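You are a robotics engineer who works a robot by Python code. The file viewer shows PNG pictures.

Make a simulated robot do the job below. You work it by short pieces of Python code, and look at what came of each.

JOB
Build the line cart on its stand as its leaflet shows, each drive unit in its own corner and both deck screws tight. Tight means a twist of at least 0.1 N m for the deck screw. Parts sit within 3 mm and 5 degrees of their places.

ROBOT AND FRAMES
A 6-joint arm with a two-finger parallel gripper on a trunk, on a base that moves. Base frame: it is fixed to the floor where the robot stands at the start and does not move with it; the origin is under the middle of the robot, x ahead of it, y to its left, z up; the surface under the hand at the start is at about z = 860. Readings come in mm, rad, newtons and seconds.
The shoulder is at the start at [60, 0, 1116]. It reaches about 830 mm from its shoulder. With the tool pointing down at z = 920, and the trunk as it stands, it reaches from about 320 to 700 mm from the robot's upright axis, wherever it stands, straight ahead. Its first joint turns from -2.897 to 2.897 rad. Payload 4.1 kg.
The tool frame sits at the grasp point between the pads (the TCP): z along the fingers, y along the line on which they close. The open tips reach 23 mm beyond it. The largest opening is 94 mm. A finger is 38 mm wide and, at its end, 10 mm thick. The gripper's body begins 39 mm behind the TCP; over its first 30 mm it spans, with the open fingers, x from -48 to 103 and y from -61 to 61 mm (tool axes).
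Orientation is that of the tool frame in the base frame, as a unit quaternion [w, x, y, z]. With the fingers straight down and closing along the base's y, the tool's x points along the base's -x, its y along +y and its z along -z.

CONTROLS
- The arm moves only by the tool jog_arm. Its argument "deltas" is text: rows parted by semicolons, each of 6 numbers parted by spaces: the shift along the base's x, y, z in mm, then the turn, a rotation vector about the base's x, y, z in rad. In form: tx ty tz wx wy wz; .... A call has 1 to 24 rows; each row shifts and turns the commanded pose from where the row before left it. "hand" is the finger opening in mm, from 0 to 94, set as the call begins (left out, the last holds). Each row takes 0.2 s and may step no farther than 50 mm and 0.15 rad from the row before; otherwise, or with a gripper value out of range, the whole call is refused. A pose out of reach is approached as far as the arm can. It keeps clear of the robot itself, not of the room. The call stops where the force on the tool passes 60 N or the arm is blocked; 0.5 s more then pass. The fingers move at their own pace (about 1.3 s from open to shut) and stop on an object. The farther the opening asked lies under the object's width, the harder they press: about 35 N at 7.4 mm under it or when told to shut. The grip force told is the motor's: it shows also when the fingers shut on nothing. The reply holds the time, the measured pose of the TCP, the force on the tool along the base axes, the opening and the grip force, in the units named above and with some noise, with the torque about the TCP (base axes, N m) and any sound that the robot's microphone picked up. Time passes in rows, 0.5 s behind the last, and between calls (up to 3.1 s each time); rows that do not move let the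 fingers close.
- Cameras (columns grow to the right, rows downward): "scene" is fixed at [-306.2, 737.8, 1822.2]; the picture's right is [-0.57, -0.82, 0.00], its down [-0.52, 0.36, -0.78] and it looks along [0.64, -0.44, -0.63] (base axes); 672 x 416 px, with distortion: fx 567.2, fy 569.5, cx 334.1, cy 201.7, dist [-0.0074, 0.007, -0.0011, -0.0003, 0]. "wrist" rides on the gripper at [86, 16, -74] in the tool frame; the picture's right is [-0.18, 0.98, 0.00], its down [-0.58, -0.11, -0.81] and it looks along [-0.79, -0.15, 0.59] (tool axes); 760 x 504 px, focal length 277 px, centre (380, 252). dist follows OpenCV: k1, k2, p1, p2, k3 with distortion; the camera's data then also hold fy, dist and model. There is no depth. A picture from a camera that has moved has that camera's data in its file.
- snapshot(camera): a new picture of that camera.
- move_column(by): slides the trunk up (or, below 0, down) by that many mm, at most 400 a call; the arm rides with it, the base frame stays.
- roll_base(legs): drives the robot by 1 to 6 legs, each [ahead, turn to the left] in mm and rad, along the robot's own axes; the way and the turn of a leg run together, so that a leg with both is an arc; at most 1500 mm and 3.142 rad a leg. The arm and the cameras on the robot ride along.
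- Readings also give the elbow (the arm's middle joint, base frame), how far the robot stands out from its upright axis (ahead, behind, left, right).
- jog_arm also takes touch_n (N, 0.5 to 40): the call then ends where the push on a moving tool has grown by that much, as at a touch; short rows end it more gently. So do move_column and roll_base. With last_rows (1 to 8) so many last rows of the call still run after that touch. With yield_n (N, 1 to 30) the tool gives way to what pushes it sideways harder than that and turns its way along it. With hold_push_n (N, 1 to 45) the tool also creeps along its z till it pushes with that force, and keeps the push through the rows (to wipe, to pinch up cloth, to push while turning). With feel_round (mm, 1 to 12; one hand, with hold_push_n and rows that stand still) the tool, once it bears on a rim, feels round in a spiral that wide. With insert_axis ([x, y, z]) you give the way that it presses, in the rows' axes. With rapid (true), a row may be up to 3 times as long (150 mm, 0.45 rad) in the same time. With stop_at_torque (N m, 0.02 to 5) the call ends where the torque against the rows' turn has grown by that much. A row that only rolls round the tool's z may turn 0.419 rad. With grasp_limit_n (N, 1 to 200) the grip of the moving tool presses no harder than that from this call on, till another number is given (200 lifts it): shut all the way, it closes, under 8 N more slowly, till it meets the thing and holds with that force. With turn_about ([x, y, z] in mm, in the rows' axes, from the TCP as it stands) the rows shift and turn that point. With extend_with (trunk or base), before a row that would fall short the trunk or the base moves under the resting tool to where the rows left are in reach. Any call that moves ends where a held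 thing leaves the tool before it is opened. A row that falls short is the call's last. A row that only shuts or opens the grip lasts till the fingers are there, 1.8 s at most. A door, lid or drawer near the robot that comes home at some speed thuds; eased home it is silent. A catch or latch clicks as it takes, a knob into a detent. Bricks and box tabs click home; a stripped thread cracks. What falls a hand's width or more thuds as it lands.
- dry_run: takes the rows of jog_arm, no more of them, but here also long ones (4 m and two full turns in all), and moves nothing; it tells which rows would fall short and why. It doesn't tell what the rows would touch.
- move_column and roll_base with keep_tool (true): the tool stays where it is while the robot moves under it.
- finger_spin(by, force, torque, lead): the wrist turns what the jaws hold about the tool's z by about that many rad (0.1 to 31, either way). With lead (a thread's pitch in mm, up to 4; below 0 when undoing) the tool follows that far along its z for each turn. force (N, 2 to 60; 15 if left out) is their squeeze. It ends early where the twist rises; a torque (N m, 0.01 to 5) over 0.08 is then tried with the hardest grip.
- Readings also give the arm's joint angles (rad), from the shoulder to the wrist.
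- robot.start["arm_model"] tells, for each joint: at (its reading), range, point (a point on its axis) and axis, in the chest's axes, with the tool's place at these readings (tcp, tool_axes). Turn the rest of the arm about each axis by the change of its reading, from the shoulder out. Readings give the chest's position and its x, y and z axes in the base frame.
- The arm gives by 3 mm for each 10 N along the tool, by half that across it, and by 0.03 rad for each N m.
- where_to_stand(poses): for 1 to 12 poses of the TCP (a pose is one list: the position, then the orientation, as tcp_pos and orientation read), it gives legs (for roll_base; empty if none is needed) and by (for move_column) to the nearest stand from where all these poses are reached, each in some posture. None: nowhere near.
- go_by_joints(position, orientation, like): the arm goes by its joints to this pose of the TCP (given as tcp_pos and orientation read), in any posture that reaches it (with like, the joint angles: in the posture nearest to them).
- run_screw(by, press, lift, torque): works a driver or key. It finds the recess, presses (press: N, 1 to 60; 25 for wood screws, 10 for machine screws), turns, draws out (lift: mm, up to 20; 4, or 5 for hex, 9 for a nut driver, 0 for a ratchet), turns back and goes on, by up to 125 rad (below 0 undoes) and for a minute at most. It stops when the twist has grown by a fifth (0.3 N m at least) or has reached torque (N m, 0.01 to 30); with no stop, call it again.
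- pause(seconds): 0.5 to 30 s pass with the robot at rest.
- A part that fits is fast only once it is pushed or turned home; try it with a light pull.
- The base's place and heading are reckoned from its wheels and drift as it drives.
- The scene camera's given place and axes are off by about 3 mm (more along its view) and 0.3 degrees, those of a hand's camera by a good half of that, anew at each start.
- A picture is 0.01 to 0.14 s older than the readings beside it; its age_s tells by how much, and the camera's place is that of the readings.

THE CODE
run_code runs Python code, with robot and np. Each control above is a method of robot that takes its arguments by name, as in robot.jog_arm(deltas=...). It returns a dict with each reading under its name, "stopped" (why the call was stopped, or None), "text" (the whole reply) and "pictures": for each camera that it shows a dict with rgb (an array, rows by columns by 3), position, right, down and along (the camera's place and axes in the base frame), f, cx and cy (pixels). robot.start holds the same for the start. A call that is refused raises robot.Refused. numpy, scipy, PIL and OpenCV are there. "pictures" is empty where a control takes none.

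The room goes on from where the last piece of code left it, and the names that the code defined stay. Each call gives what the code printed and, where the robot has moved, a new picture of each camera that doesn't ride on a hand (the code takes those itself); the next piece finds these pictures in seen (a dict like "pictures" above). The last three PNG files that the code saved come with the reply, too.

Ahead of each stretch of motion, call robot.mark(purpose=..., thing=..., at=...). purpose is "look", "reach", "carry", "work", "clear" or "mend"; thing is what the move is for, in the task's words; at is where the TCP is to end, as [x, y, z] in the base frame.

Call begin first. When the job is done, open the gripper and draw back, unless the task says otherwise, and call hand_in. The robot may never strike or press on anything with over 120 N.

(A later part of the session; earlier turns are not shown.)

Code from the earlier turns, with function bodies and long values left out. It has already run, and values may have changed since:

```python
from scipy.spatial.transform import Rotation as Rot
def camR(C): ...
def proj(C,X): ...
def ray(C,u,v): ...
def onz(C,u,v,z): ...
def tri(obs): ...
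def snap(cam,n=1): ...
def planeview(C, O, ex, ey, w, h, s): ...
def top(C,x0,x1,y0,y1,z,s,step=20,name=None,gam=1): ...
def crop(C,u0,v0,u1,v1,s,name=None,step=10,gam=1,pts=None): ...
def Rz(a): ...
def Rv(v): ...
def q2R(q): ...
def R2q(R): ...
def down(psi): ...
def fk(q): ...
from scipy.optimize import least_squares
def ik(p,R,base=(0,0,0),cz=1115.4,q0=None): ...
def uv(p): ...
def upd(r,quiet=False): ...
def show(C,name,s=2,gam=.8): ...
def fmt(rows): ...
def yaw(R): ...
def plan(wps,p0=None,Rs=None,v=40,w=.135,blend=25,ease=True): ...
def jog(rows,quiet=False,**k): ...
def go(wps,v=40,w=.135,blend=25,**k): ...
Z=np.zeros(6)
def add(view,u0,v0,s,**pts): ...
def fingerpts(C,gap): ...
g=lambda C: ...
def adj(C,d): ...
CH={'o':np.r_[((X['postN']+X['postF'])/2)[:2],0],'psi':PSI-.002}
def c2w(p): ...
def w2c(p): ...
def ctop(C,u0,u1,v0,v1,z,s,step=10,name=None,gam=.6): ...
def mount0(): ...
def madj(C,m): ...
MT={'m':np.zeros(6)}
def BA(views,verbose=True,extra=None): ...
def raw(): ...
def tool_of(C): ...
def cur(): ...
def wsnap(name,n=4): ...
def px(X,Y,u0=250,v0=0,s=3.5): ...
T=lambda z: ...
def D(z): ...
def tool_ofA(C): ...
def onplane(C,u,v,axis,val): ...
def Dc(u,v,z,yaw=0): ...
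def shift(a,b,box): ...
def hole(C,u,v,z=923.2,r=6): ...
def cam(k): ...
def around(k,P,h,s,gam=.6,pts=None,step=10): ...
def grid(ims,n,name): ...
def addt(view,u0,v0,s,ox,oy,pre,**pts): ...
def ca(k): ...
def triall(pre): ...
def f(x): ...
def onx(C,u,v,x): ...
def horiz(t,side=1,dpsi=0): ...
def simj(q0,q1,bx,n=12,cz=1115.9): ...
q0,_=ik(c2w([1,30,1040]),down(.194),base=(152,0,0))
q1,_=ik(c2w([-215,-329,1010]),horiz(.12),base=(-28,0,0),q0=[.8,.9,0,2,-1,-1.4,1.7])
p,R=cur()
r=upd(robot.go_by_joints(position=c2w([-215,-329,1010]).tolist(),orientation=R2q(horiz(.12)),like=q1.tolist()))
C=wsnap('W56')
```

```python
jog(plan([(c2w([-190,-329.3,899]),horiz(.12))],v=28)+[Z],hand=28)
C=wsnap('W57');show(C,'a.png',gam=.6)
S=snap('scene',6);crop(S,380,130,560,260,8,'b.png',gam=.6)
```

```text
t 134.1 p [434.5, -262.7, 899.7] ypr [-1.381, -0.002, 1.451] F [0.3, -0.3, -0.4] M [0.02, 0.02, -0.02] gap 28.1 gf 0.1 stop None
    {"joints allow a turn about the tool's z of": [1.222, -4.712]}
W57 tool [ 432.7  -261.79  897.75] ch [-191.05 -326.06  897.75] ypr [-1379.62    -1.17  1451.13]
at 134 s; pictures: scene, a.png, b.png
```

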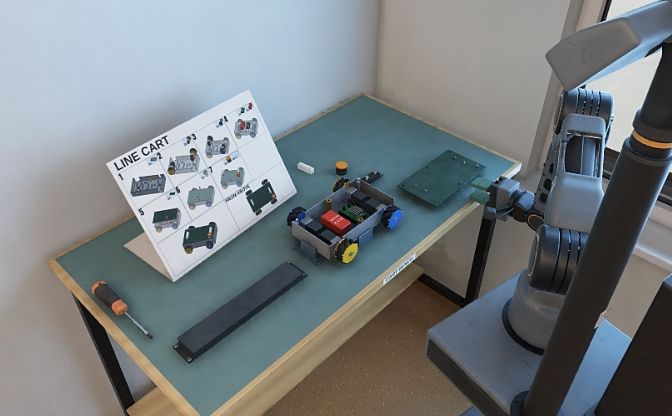

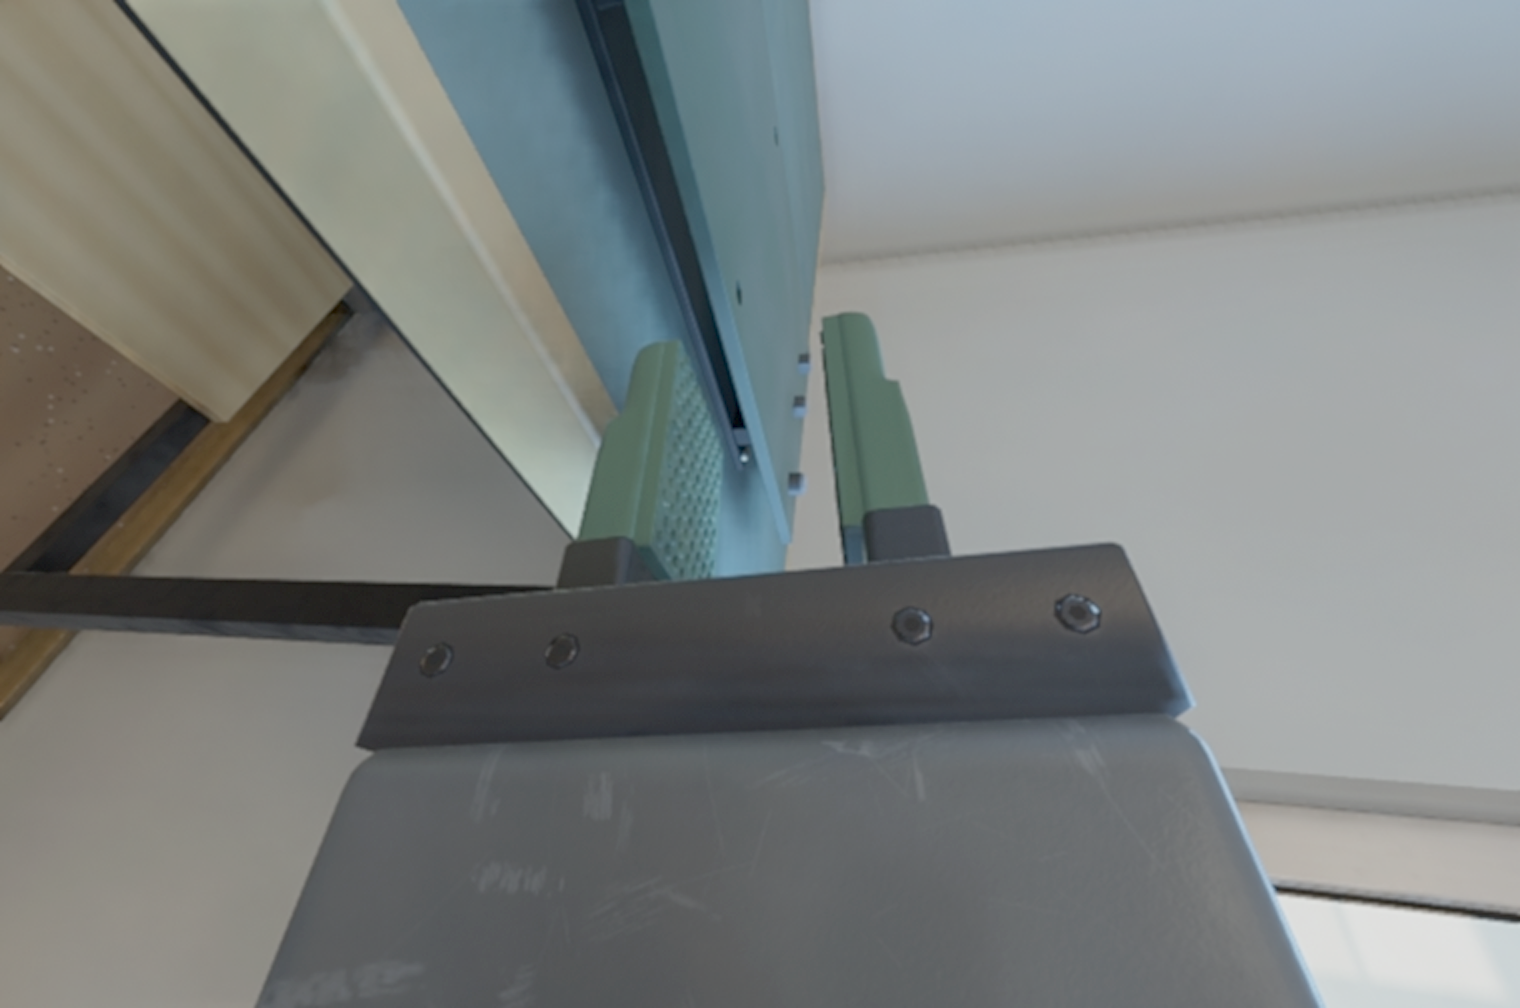

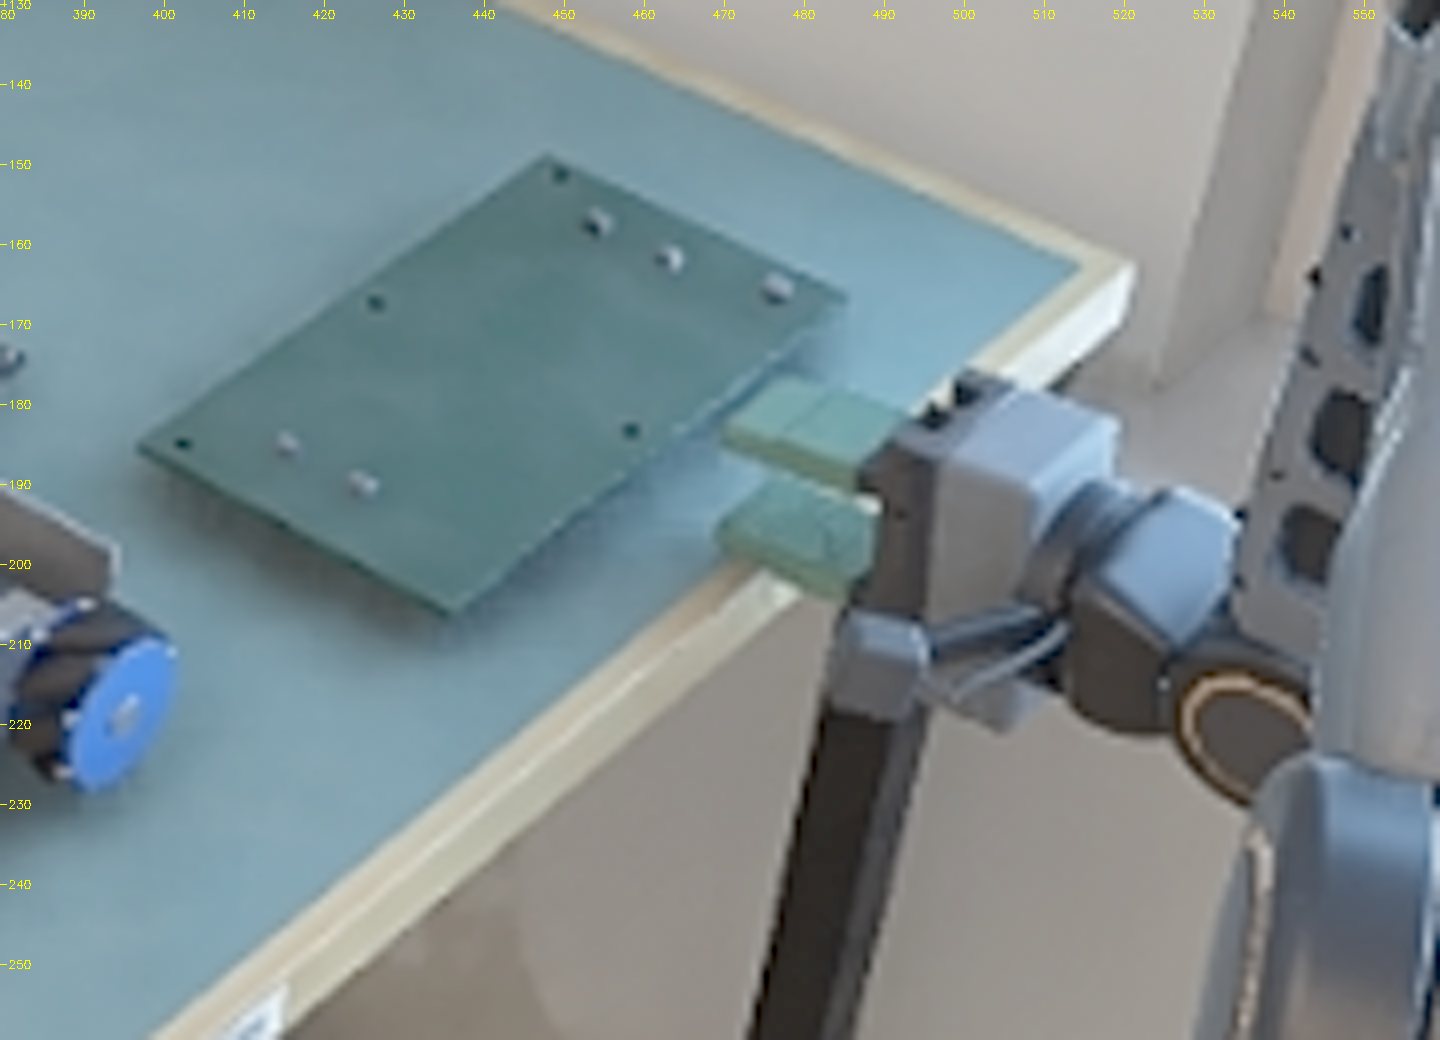

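```python
def dk(u,v,z): return c2w([-66.1+u,-329.3+v,882.3+z])
pts=[dk(-53,0,0),dk(53,0,0),dk(-65,-120,0),dk(-65,-120,-4),dk(-65,0,0),dk(-65,0,-4),dk(-65,50,0),dk(-65,50,-4),dk(-46,-100.3,5.5),dk(-7.5,-91.6,5.5),dk(22.5,-92,5.5)]+[c2w([u,v,860.5]) for u in (-181.5,-169) for v in (-329,-290,-265)]
crop(C,270,0,430,160,8,'a.png',gam=.5,pts=pts)
crop(C,270,130,430,290,8,'b.png',gam=.5,pts=pts)
crop(C,130,0,330,220,5,'c.png',gam=.9,pts=pts)
```

```text
at 134 s; pictures: a.png, b.png, c.png
```

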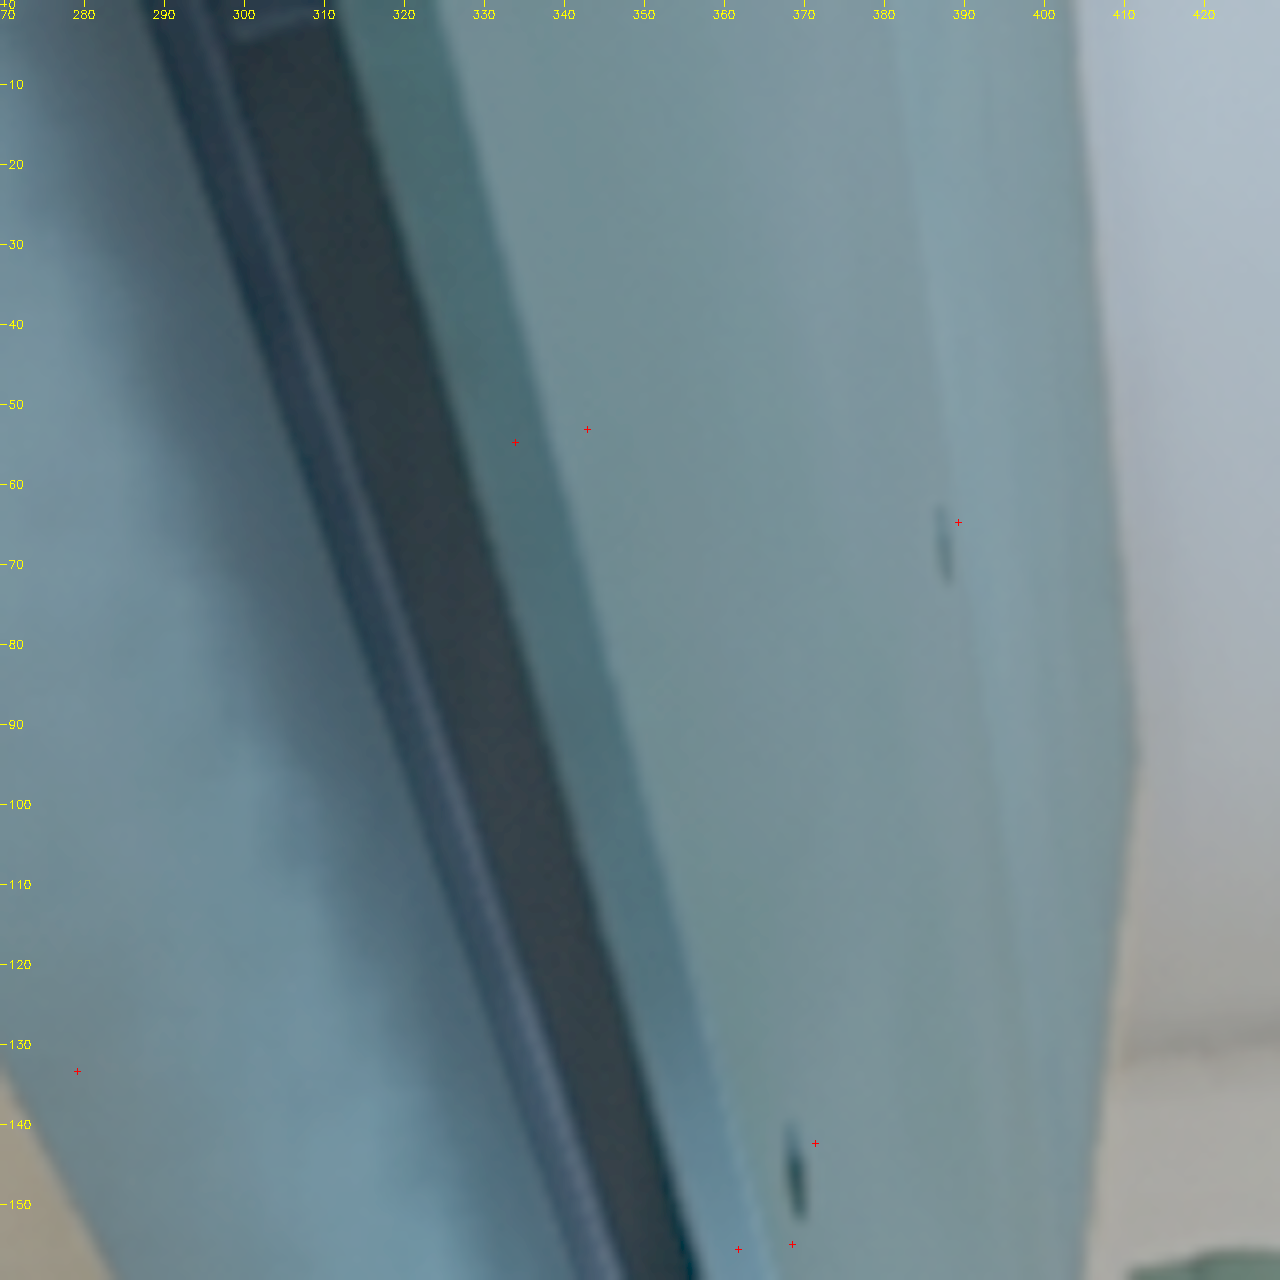

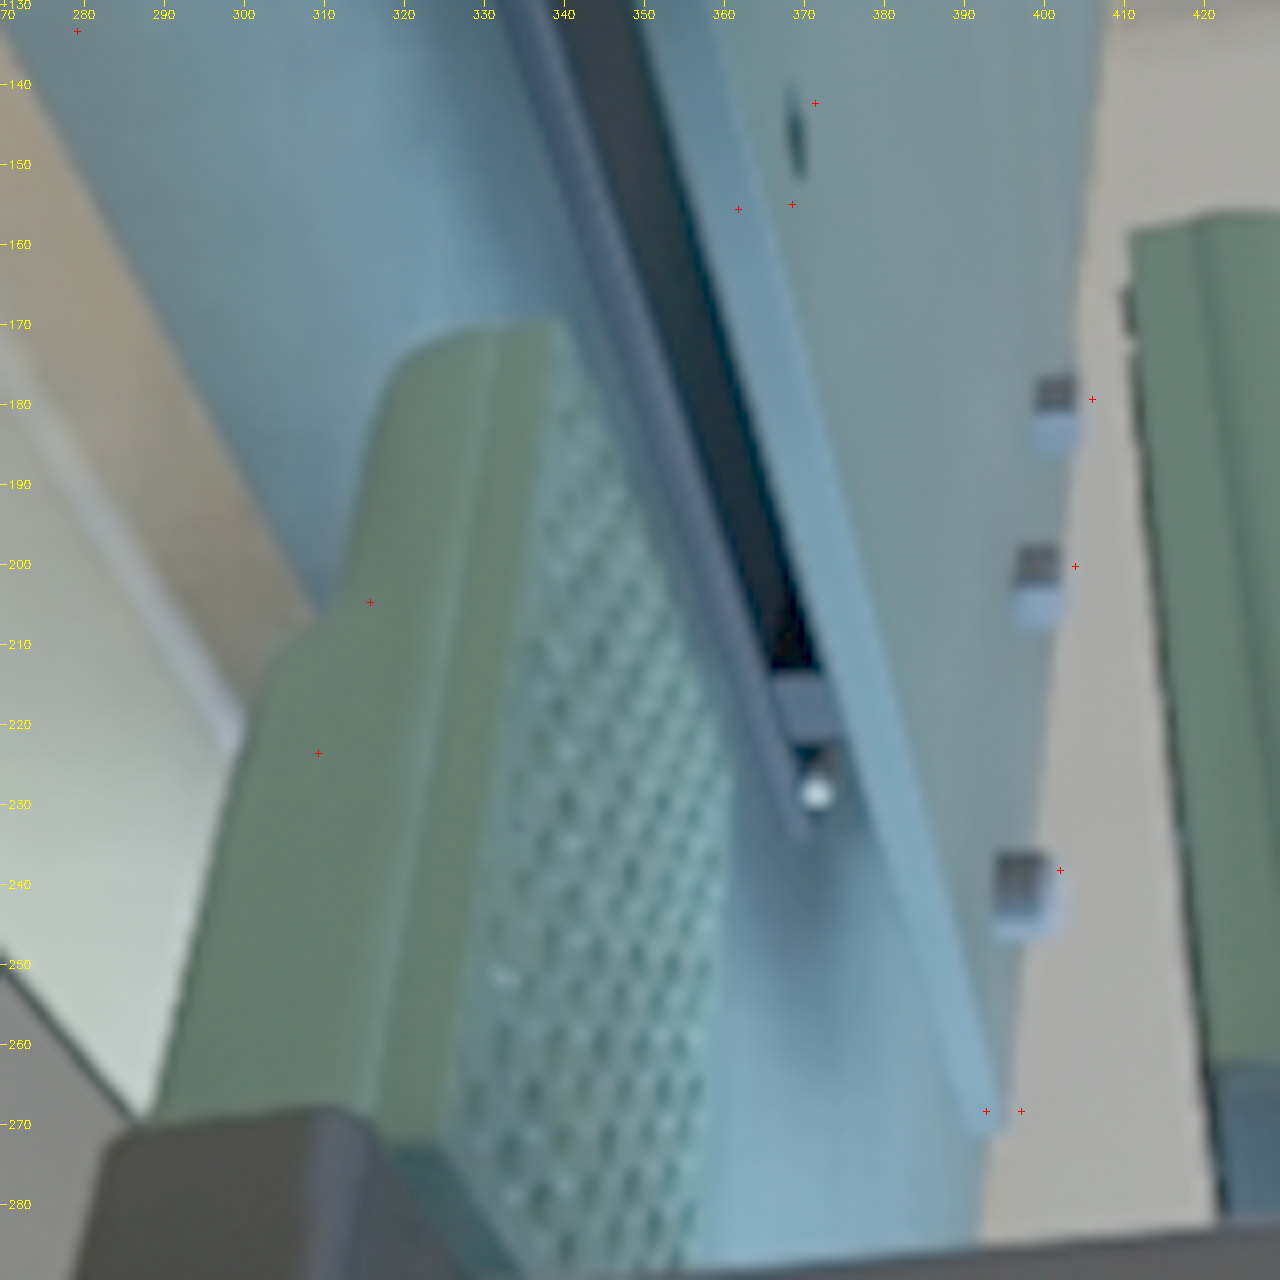

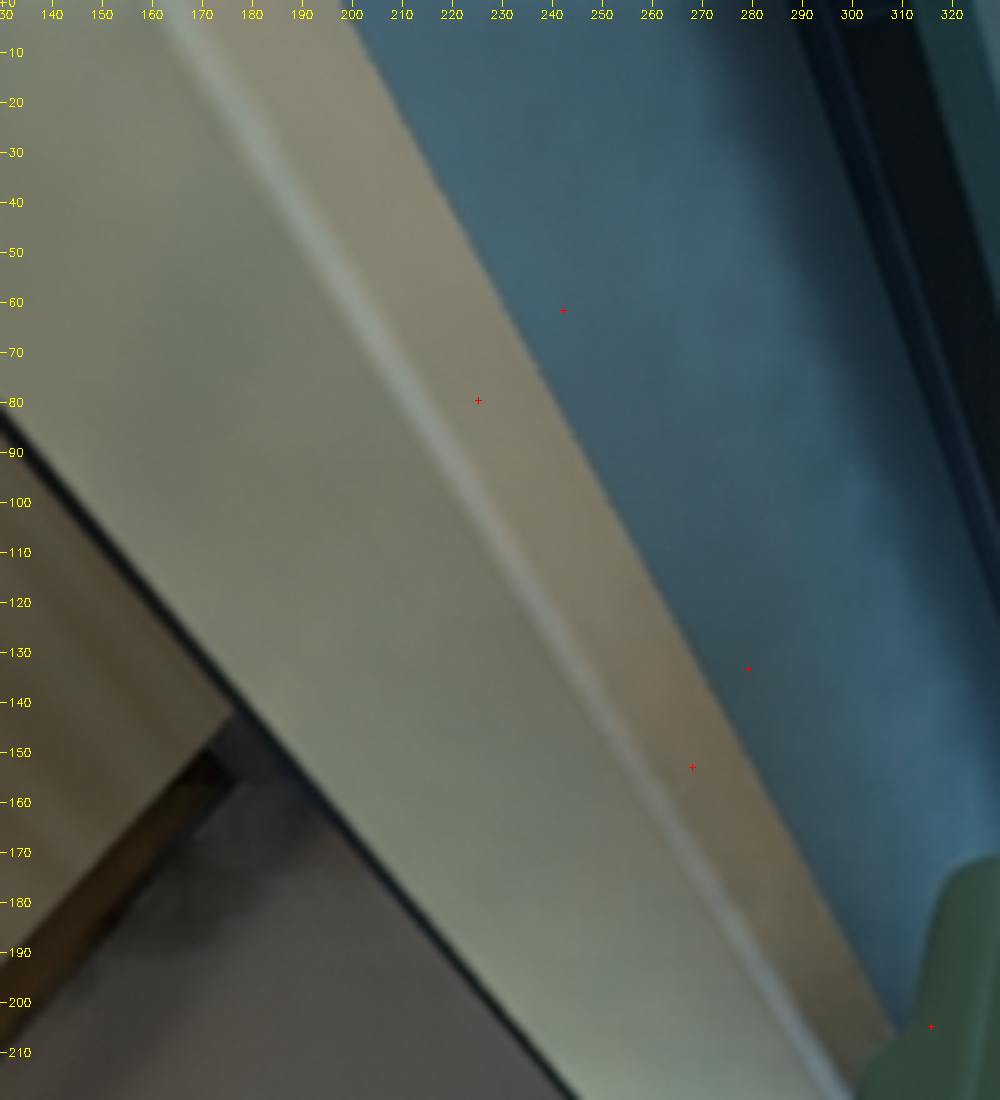

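```python
def locate(C,pts,lines=(),sp=4,sr=.004,verbose=True):
    """pts: [(X,(u,v))], lines: [(Xa,Xb,(u,v))]"""
    def f(d):
        K=adj(C,d);res=[d[:3]/sp,d[3:]/sr]
        if pts: res.append(((proj(K,[p[0] for p in pts])-np.array([p[1] for p in pts]))/.5).ravel())
        for a,b,o in lines:
            a,b=proj(K,[a,b]);n=np.array([a[1]-b[1],b[0]-a[0]]);n/=np.linalg.norm(n);res.append([(np.array(o)-a)@n/.5])
        return np.concatenate(res)
    s=least_squares(f,np.zeros(6),x_scale=[1,1,1,.003,.003,.003],loss='soft_l1')
    K=adj(C,s.x)
    if verbose: print('shift',Rz(-CH['psi'])@s.x[:3],Rz(-CH['psi'])@s.x[3:]*1000,'res',s.fun[6:]*.5)
    return K
MC=madj(mount0(),MT['m'])
a=lambda x,y:px(x,y,270,0,8);b=lambda x,y:px(x,y,270,130,8);c=lambda x,y:px(x,y,130,0,5)
K=locate(cam('W57'),[(dk(-53,0,0),a(796,1170)),(dk(53,0,0),a(944,545)),(dk(-65,-120,0),b(1008,1132)),(dk(-46,-100.3,2.7),b(1025,896)),(dk(-7.5,-91.6,2.7),b(1038,587)),(dk(22.5,-92,2.7),b(1056,414))],
  [(dk(-65,50,0),dk(-65,-100,0),a(437,10)),(dk(-65,50,0),dk(-65,-100,0),a(645,800)),(dk(65,50,0),dk(65,-100,0),a(920,250))])
p,R=tool_ofA(K);print(w2c(p),Rz(-CH['psi'])@Rot.from_matrix(R@horiz(.12).T).as_rotvec()*1000)
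print('under',[onplane(K,*a(*q),0,-131.1) for q in [(336,10),(562,800),(703,1275)]])
print('mat edge',[onplane(K,*c(*q),2,860.5) for q in [(340,3),(612,500),(895,1030)]])
print('table edge',[onplane(K,*c(*q),2,860) for q in [(170,5),(478,500),(830,1085)]])
print('rack foot',[onplane(K,*q,2,860.5) for q in [a(143,10),a(578,1275),b(797,845)]])
K2=locate(cam('W56'),[(dk(-53,0,0),(449.5/2-.5,273.5/2-.5)),(dk(53,0,0),(549/2-.5,144/2-.5)),(dk(53,-111,0),(636/2-.5,340/2-.5))],[(dk(-65,50,0),dk(-65,-100,0),(213/2-.5,0))])
print('mat edge',[onplane(K2,x/2-.5,y/2-.5,2,860.5) for x,y in [(2,70),(518,568)]],'table edge',[onplane(K2,x/2-.5,y/2-.5,2,860) for x,y in [(2,137),(508,590)]])
```

```text
shift [2.03 0.52 1.34] [ 0.29 -0.86  1.18] res [-0.14  0.2  -0.16 -0.22  0.03 -0.02 -0.34 -0.51  0.15  0.03  0.27  0.6
  0.02  0.1   0.05]
[-188.9  -325.45  899.12] [-0.88 -1.19  0.35]
under [array([-131.1 , -260.15,  877.58]), array([-131.1 , -295.91,  877.3 ]), array([-131.1 , -328.94,  877.41])]
mat edge [array([-170.45, -248.23,  860.5 ]), array([-170.18, -274.47,  860.5 ]), array([-170.71, -324.83,  860.5 ])]
table edge [array([-182.08, -245.57,  860.  ]), array([-181.88, -268.64,  860.  ]), array([-182.89, -319.39,  860.  ])]
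rack foot [array([-112.17, -261.73,  860.5 ]), array([-112.48, -340.95,  860.5 ]), array([-110.29, -422.63,  860.5 ])]
shift [ 4.32  0.86 -0.95] [ 2.85 -0.05  1.64] res [-0.43  1.18 -0.03 -0.07 -0.01 -0.41  0.34]
mat edge [array([-167.75, -250.16,  860.5 ]), array([-171.47, -447.75,  860.5 ])] table edge [array([-178.51, -258.05,  860.  ]), array([-183.13, -447.85,  860.  ])]
at 134 s; pictures: none, as the robot has not moved
```

```python
def deckloc(name,verbose=True):
    # track deck features from the located picture K (homography by the deck plane)
    pass
d=np.array([-160,-329.3,890.6])-w2c(p)
jog([Dc(*(d*[.4,.5,.6])),Dc(*(d*[.4,.4,.35])),Dc(*(d*[.2,.1,.05])),Z])
C=wsnap('W58');C=adj(C,np.r_[K['position']-cam('W57')['position'],0,0,0])
crop(C,280,0,440,160,8,'a.png',gam=.5,pts=pts)
crop(C,280,130,440,300,8,'b.png',gam=.5,pts=pts)
show(C,'c.png',gam=.6)
```

```text
t 135.0 p [465.2, -261.6, 889.4] ypr [-1.381, -0.002, 1.451] F [0.3, -0.5, -0.1] M [-0.02, 0.03, 0.02] gap 28.1 gf 0.0 stop None
    {"joints allow a turn about the tool's z of": [1.222, -4.712]}
W58 tool [ 464.1  -262.9   889.55] ch [-160.45 -333.15  889.55] ypr [-1382.43    -0.68  1450.44]
at 135 s; pictures: scene, a.png, b.png, c.png
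```

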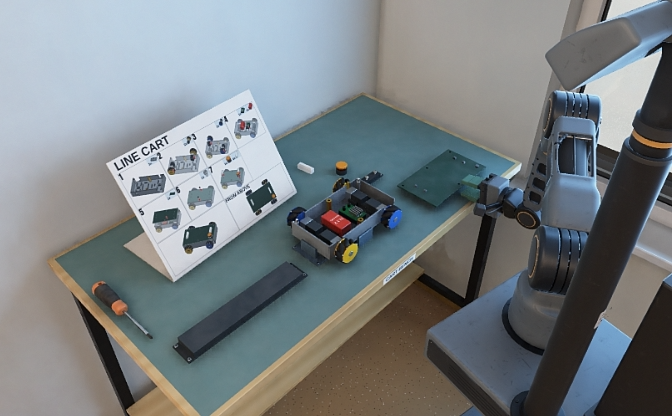

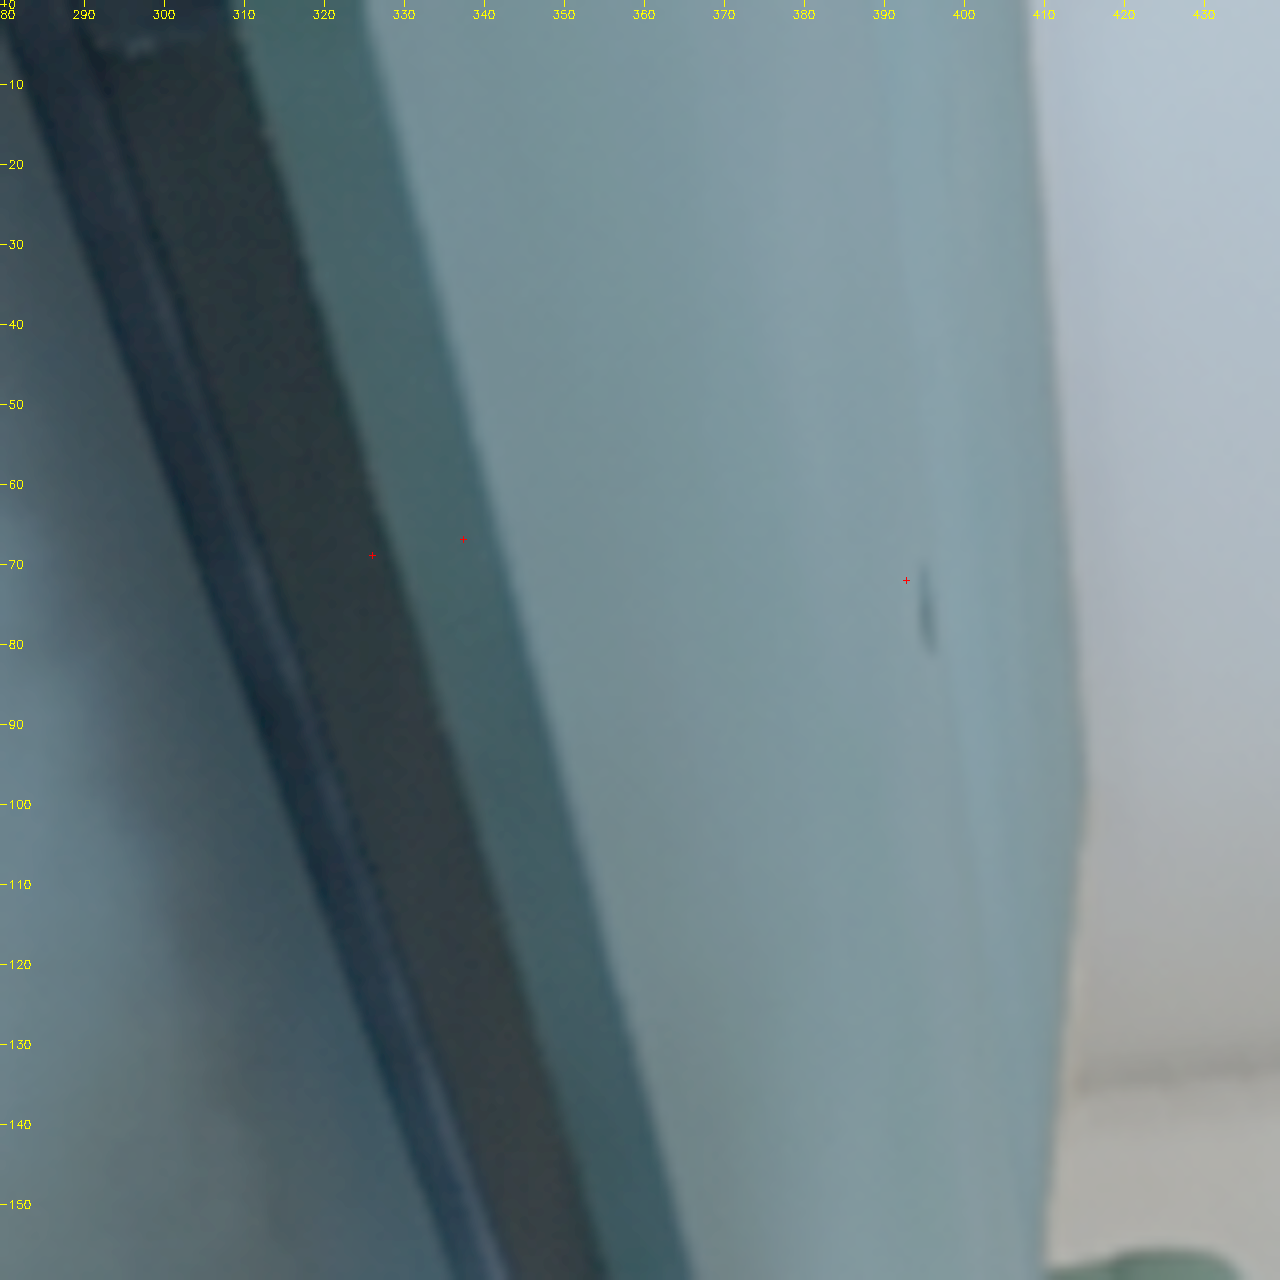

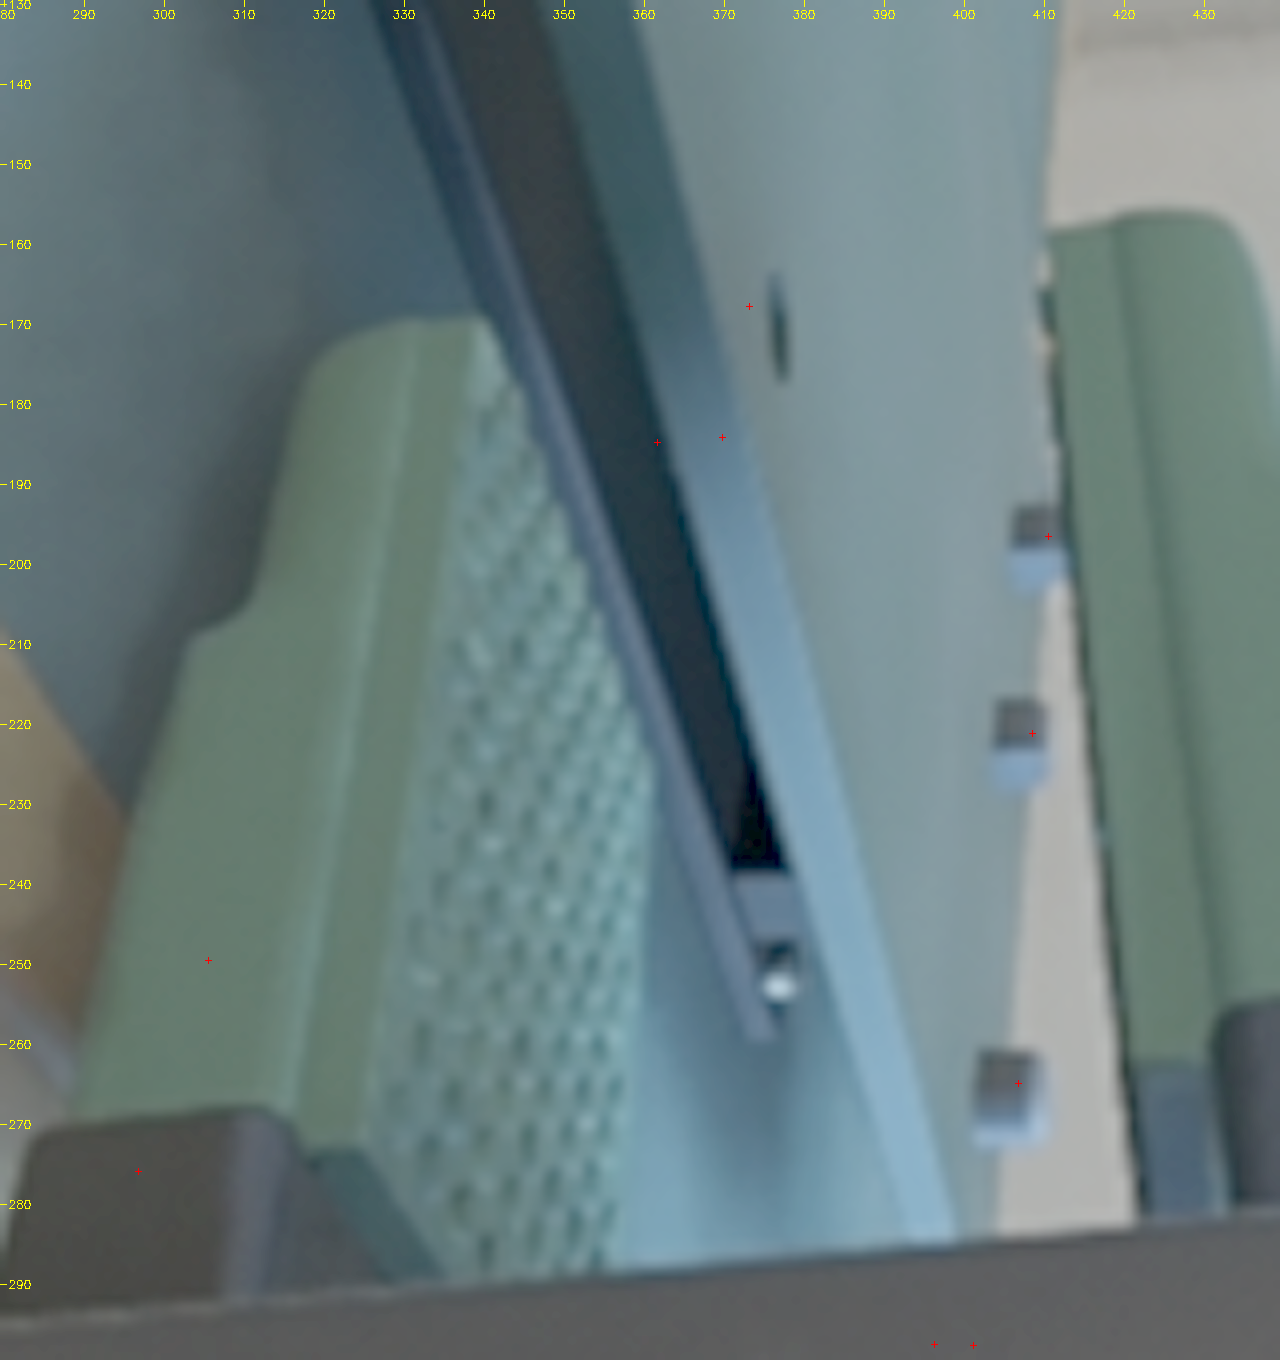

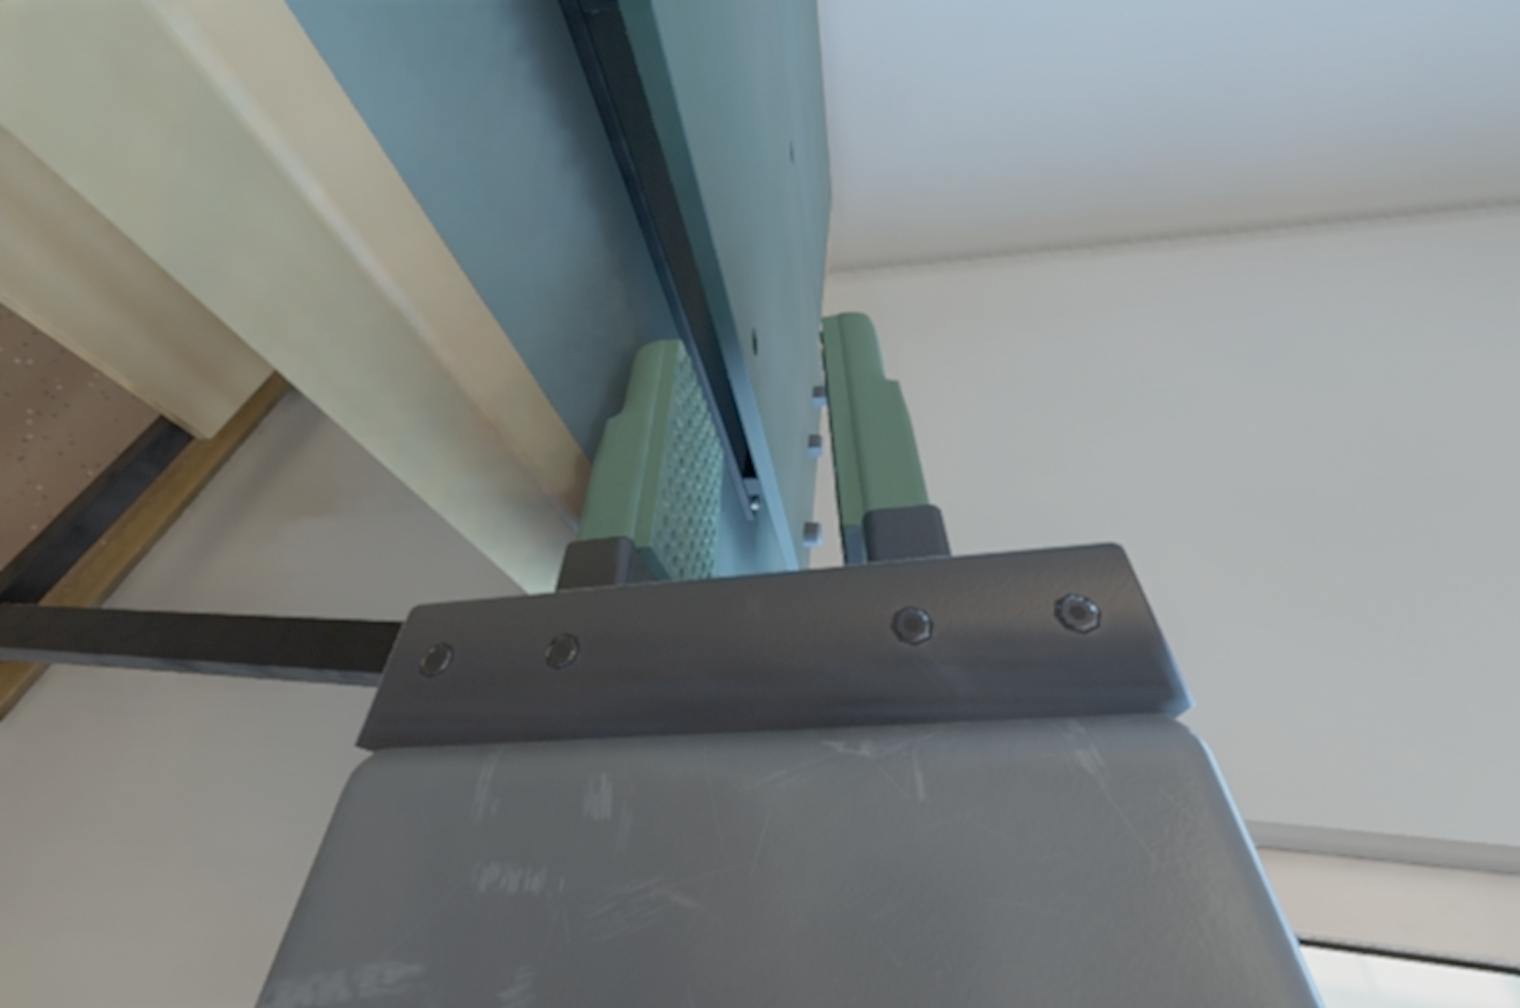

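```python
a=lambda x,y:px(x,y,280,0,8);b=lambda x,y:px(x,y,280,130,8)
K=locate(cam('W58'),[(dk(-53,0,0),b(779,327)),(dk(53,0,0),a(927,608)),(dk(-46,-100.3,2.7),b(1009,1099)),(dk(-7.5,-91.6,2.7),b(1019,745)),(dk(22.5,-92,2.7),b(1036,547))],
  [(dk(-65,50,0),dk(-65,-100,0),a(368,10)),(dk(-65,50,0),dk(-65,-100,0),a(697,1275)),(dk(-65,50,0),dk(-65,-100,0),b(958,1235)),(dk(-65,50,-5),dk(-65,-100,-5),a(233,10)),(dk(-65,50,-5),dk(-65,-100,-5),a(607,1275))])
p,R=tool_ofA(K);print(w2c(p),Rz(-CH['psi'])@Rot.from_matrix(R@horiz(.12).T).as_rotvec()*1000)
print('table edge',[onplane(K,x/2-.5,y/2-.5,2,860) for x,y in [(165,5),(400,300)]],'mat',[onplane(K,x/2-.5,y/2-.5,2,860.5) for x,y in [(284,2),(590,460)]])
```

```text
shift [ 1.    2.56 -0.31] [-1.69 -0.75  2.98] res [ 0.2   0.09 -0.08 -0.21 -0.41 -0.77  0.2   0.1   0.16  0.51  0.11  0.11
 -0.01 -0.35  0.05]
[-159.19 -330.43  889.45] [-2.35 -0.39 -0.68]
table edge [array([-181.55, -245.63,  860.  ]), array([-181.64, -271.57,  860.  ])] mat [array([-170.58, -248.06,  860.5 ]), array([-170.29, -313.45,  860.5 ])]
at 135 s; pictures: none, as the robot has not moved
```

```python
r=jog([Dc(5,.4,.6),Dc(5,.3,.3),Dc(4.5,0,0),Dc(3,0,0)],touch_n=4)
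C=wsnap('W59');show(C,'a.png',gam=.6)
if not r['stopped']:
    jog([Dc(0,0,2.3),Dc(0,0,2.3)])
    jog([Z],hand=0)
    C=wsnap('W60');show(C,'b.png',gam=.6)
S=snap('scene',6);crop(S,380,130,560,260,8,'c.png',gam=.6)
```

```text
t 136.2 p [482.4, -256.6, 891.1] ypr [-1.381, -0.002, 1.451] F [1.0, -0.4, 0.2] M [-0.01, 0.01, -0.03] gap 28.1 gf 0.1 stop None
    {"joints allow a turn about the tool's z of": [1.222, -4.712]}
W59 tool [ 481.61 -257.16  891.2 ] ch [-142.16 -330.86  891.2 ] ypr [-1381.54    -2.72  1451.43]
t 137.1 p [480.9, -257.9, 897.1] ypr [-1.383, -0.002, 1.449] F [-0.4, -0.8, -0.3] M [0.01, 0.01, -0.05] gap 28.3 gf 0.4 stop None
    {"joints allow a turn about the tool's z of": [1.222, -4.712]}
t 138.0 p [481.0, -257.9, 896.6] ypr [-1.381, 0.001, 1.449] F [0.5, 1.2, 0.4] M [-0.01, 0.16, 0.0] gap 4.8 gf 35.3 stop None
    {'mean force': [0.05, 0.25, -0.49], "joints allow a turn about the tool's z of": [1.222, -4.712]}
W60 tool [ 479.37 -257.95  896.73] ch [-144.51 -331.2   896.73] ypr [-1382.89    -0.18  1445.3 ]
at 138 s; pictures: scene, a.png, b.png, c.png
```

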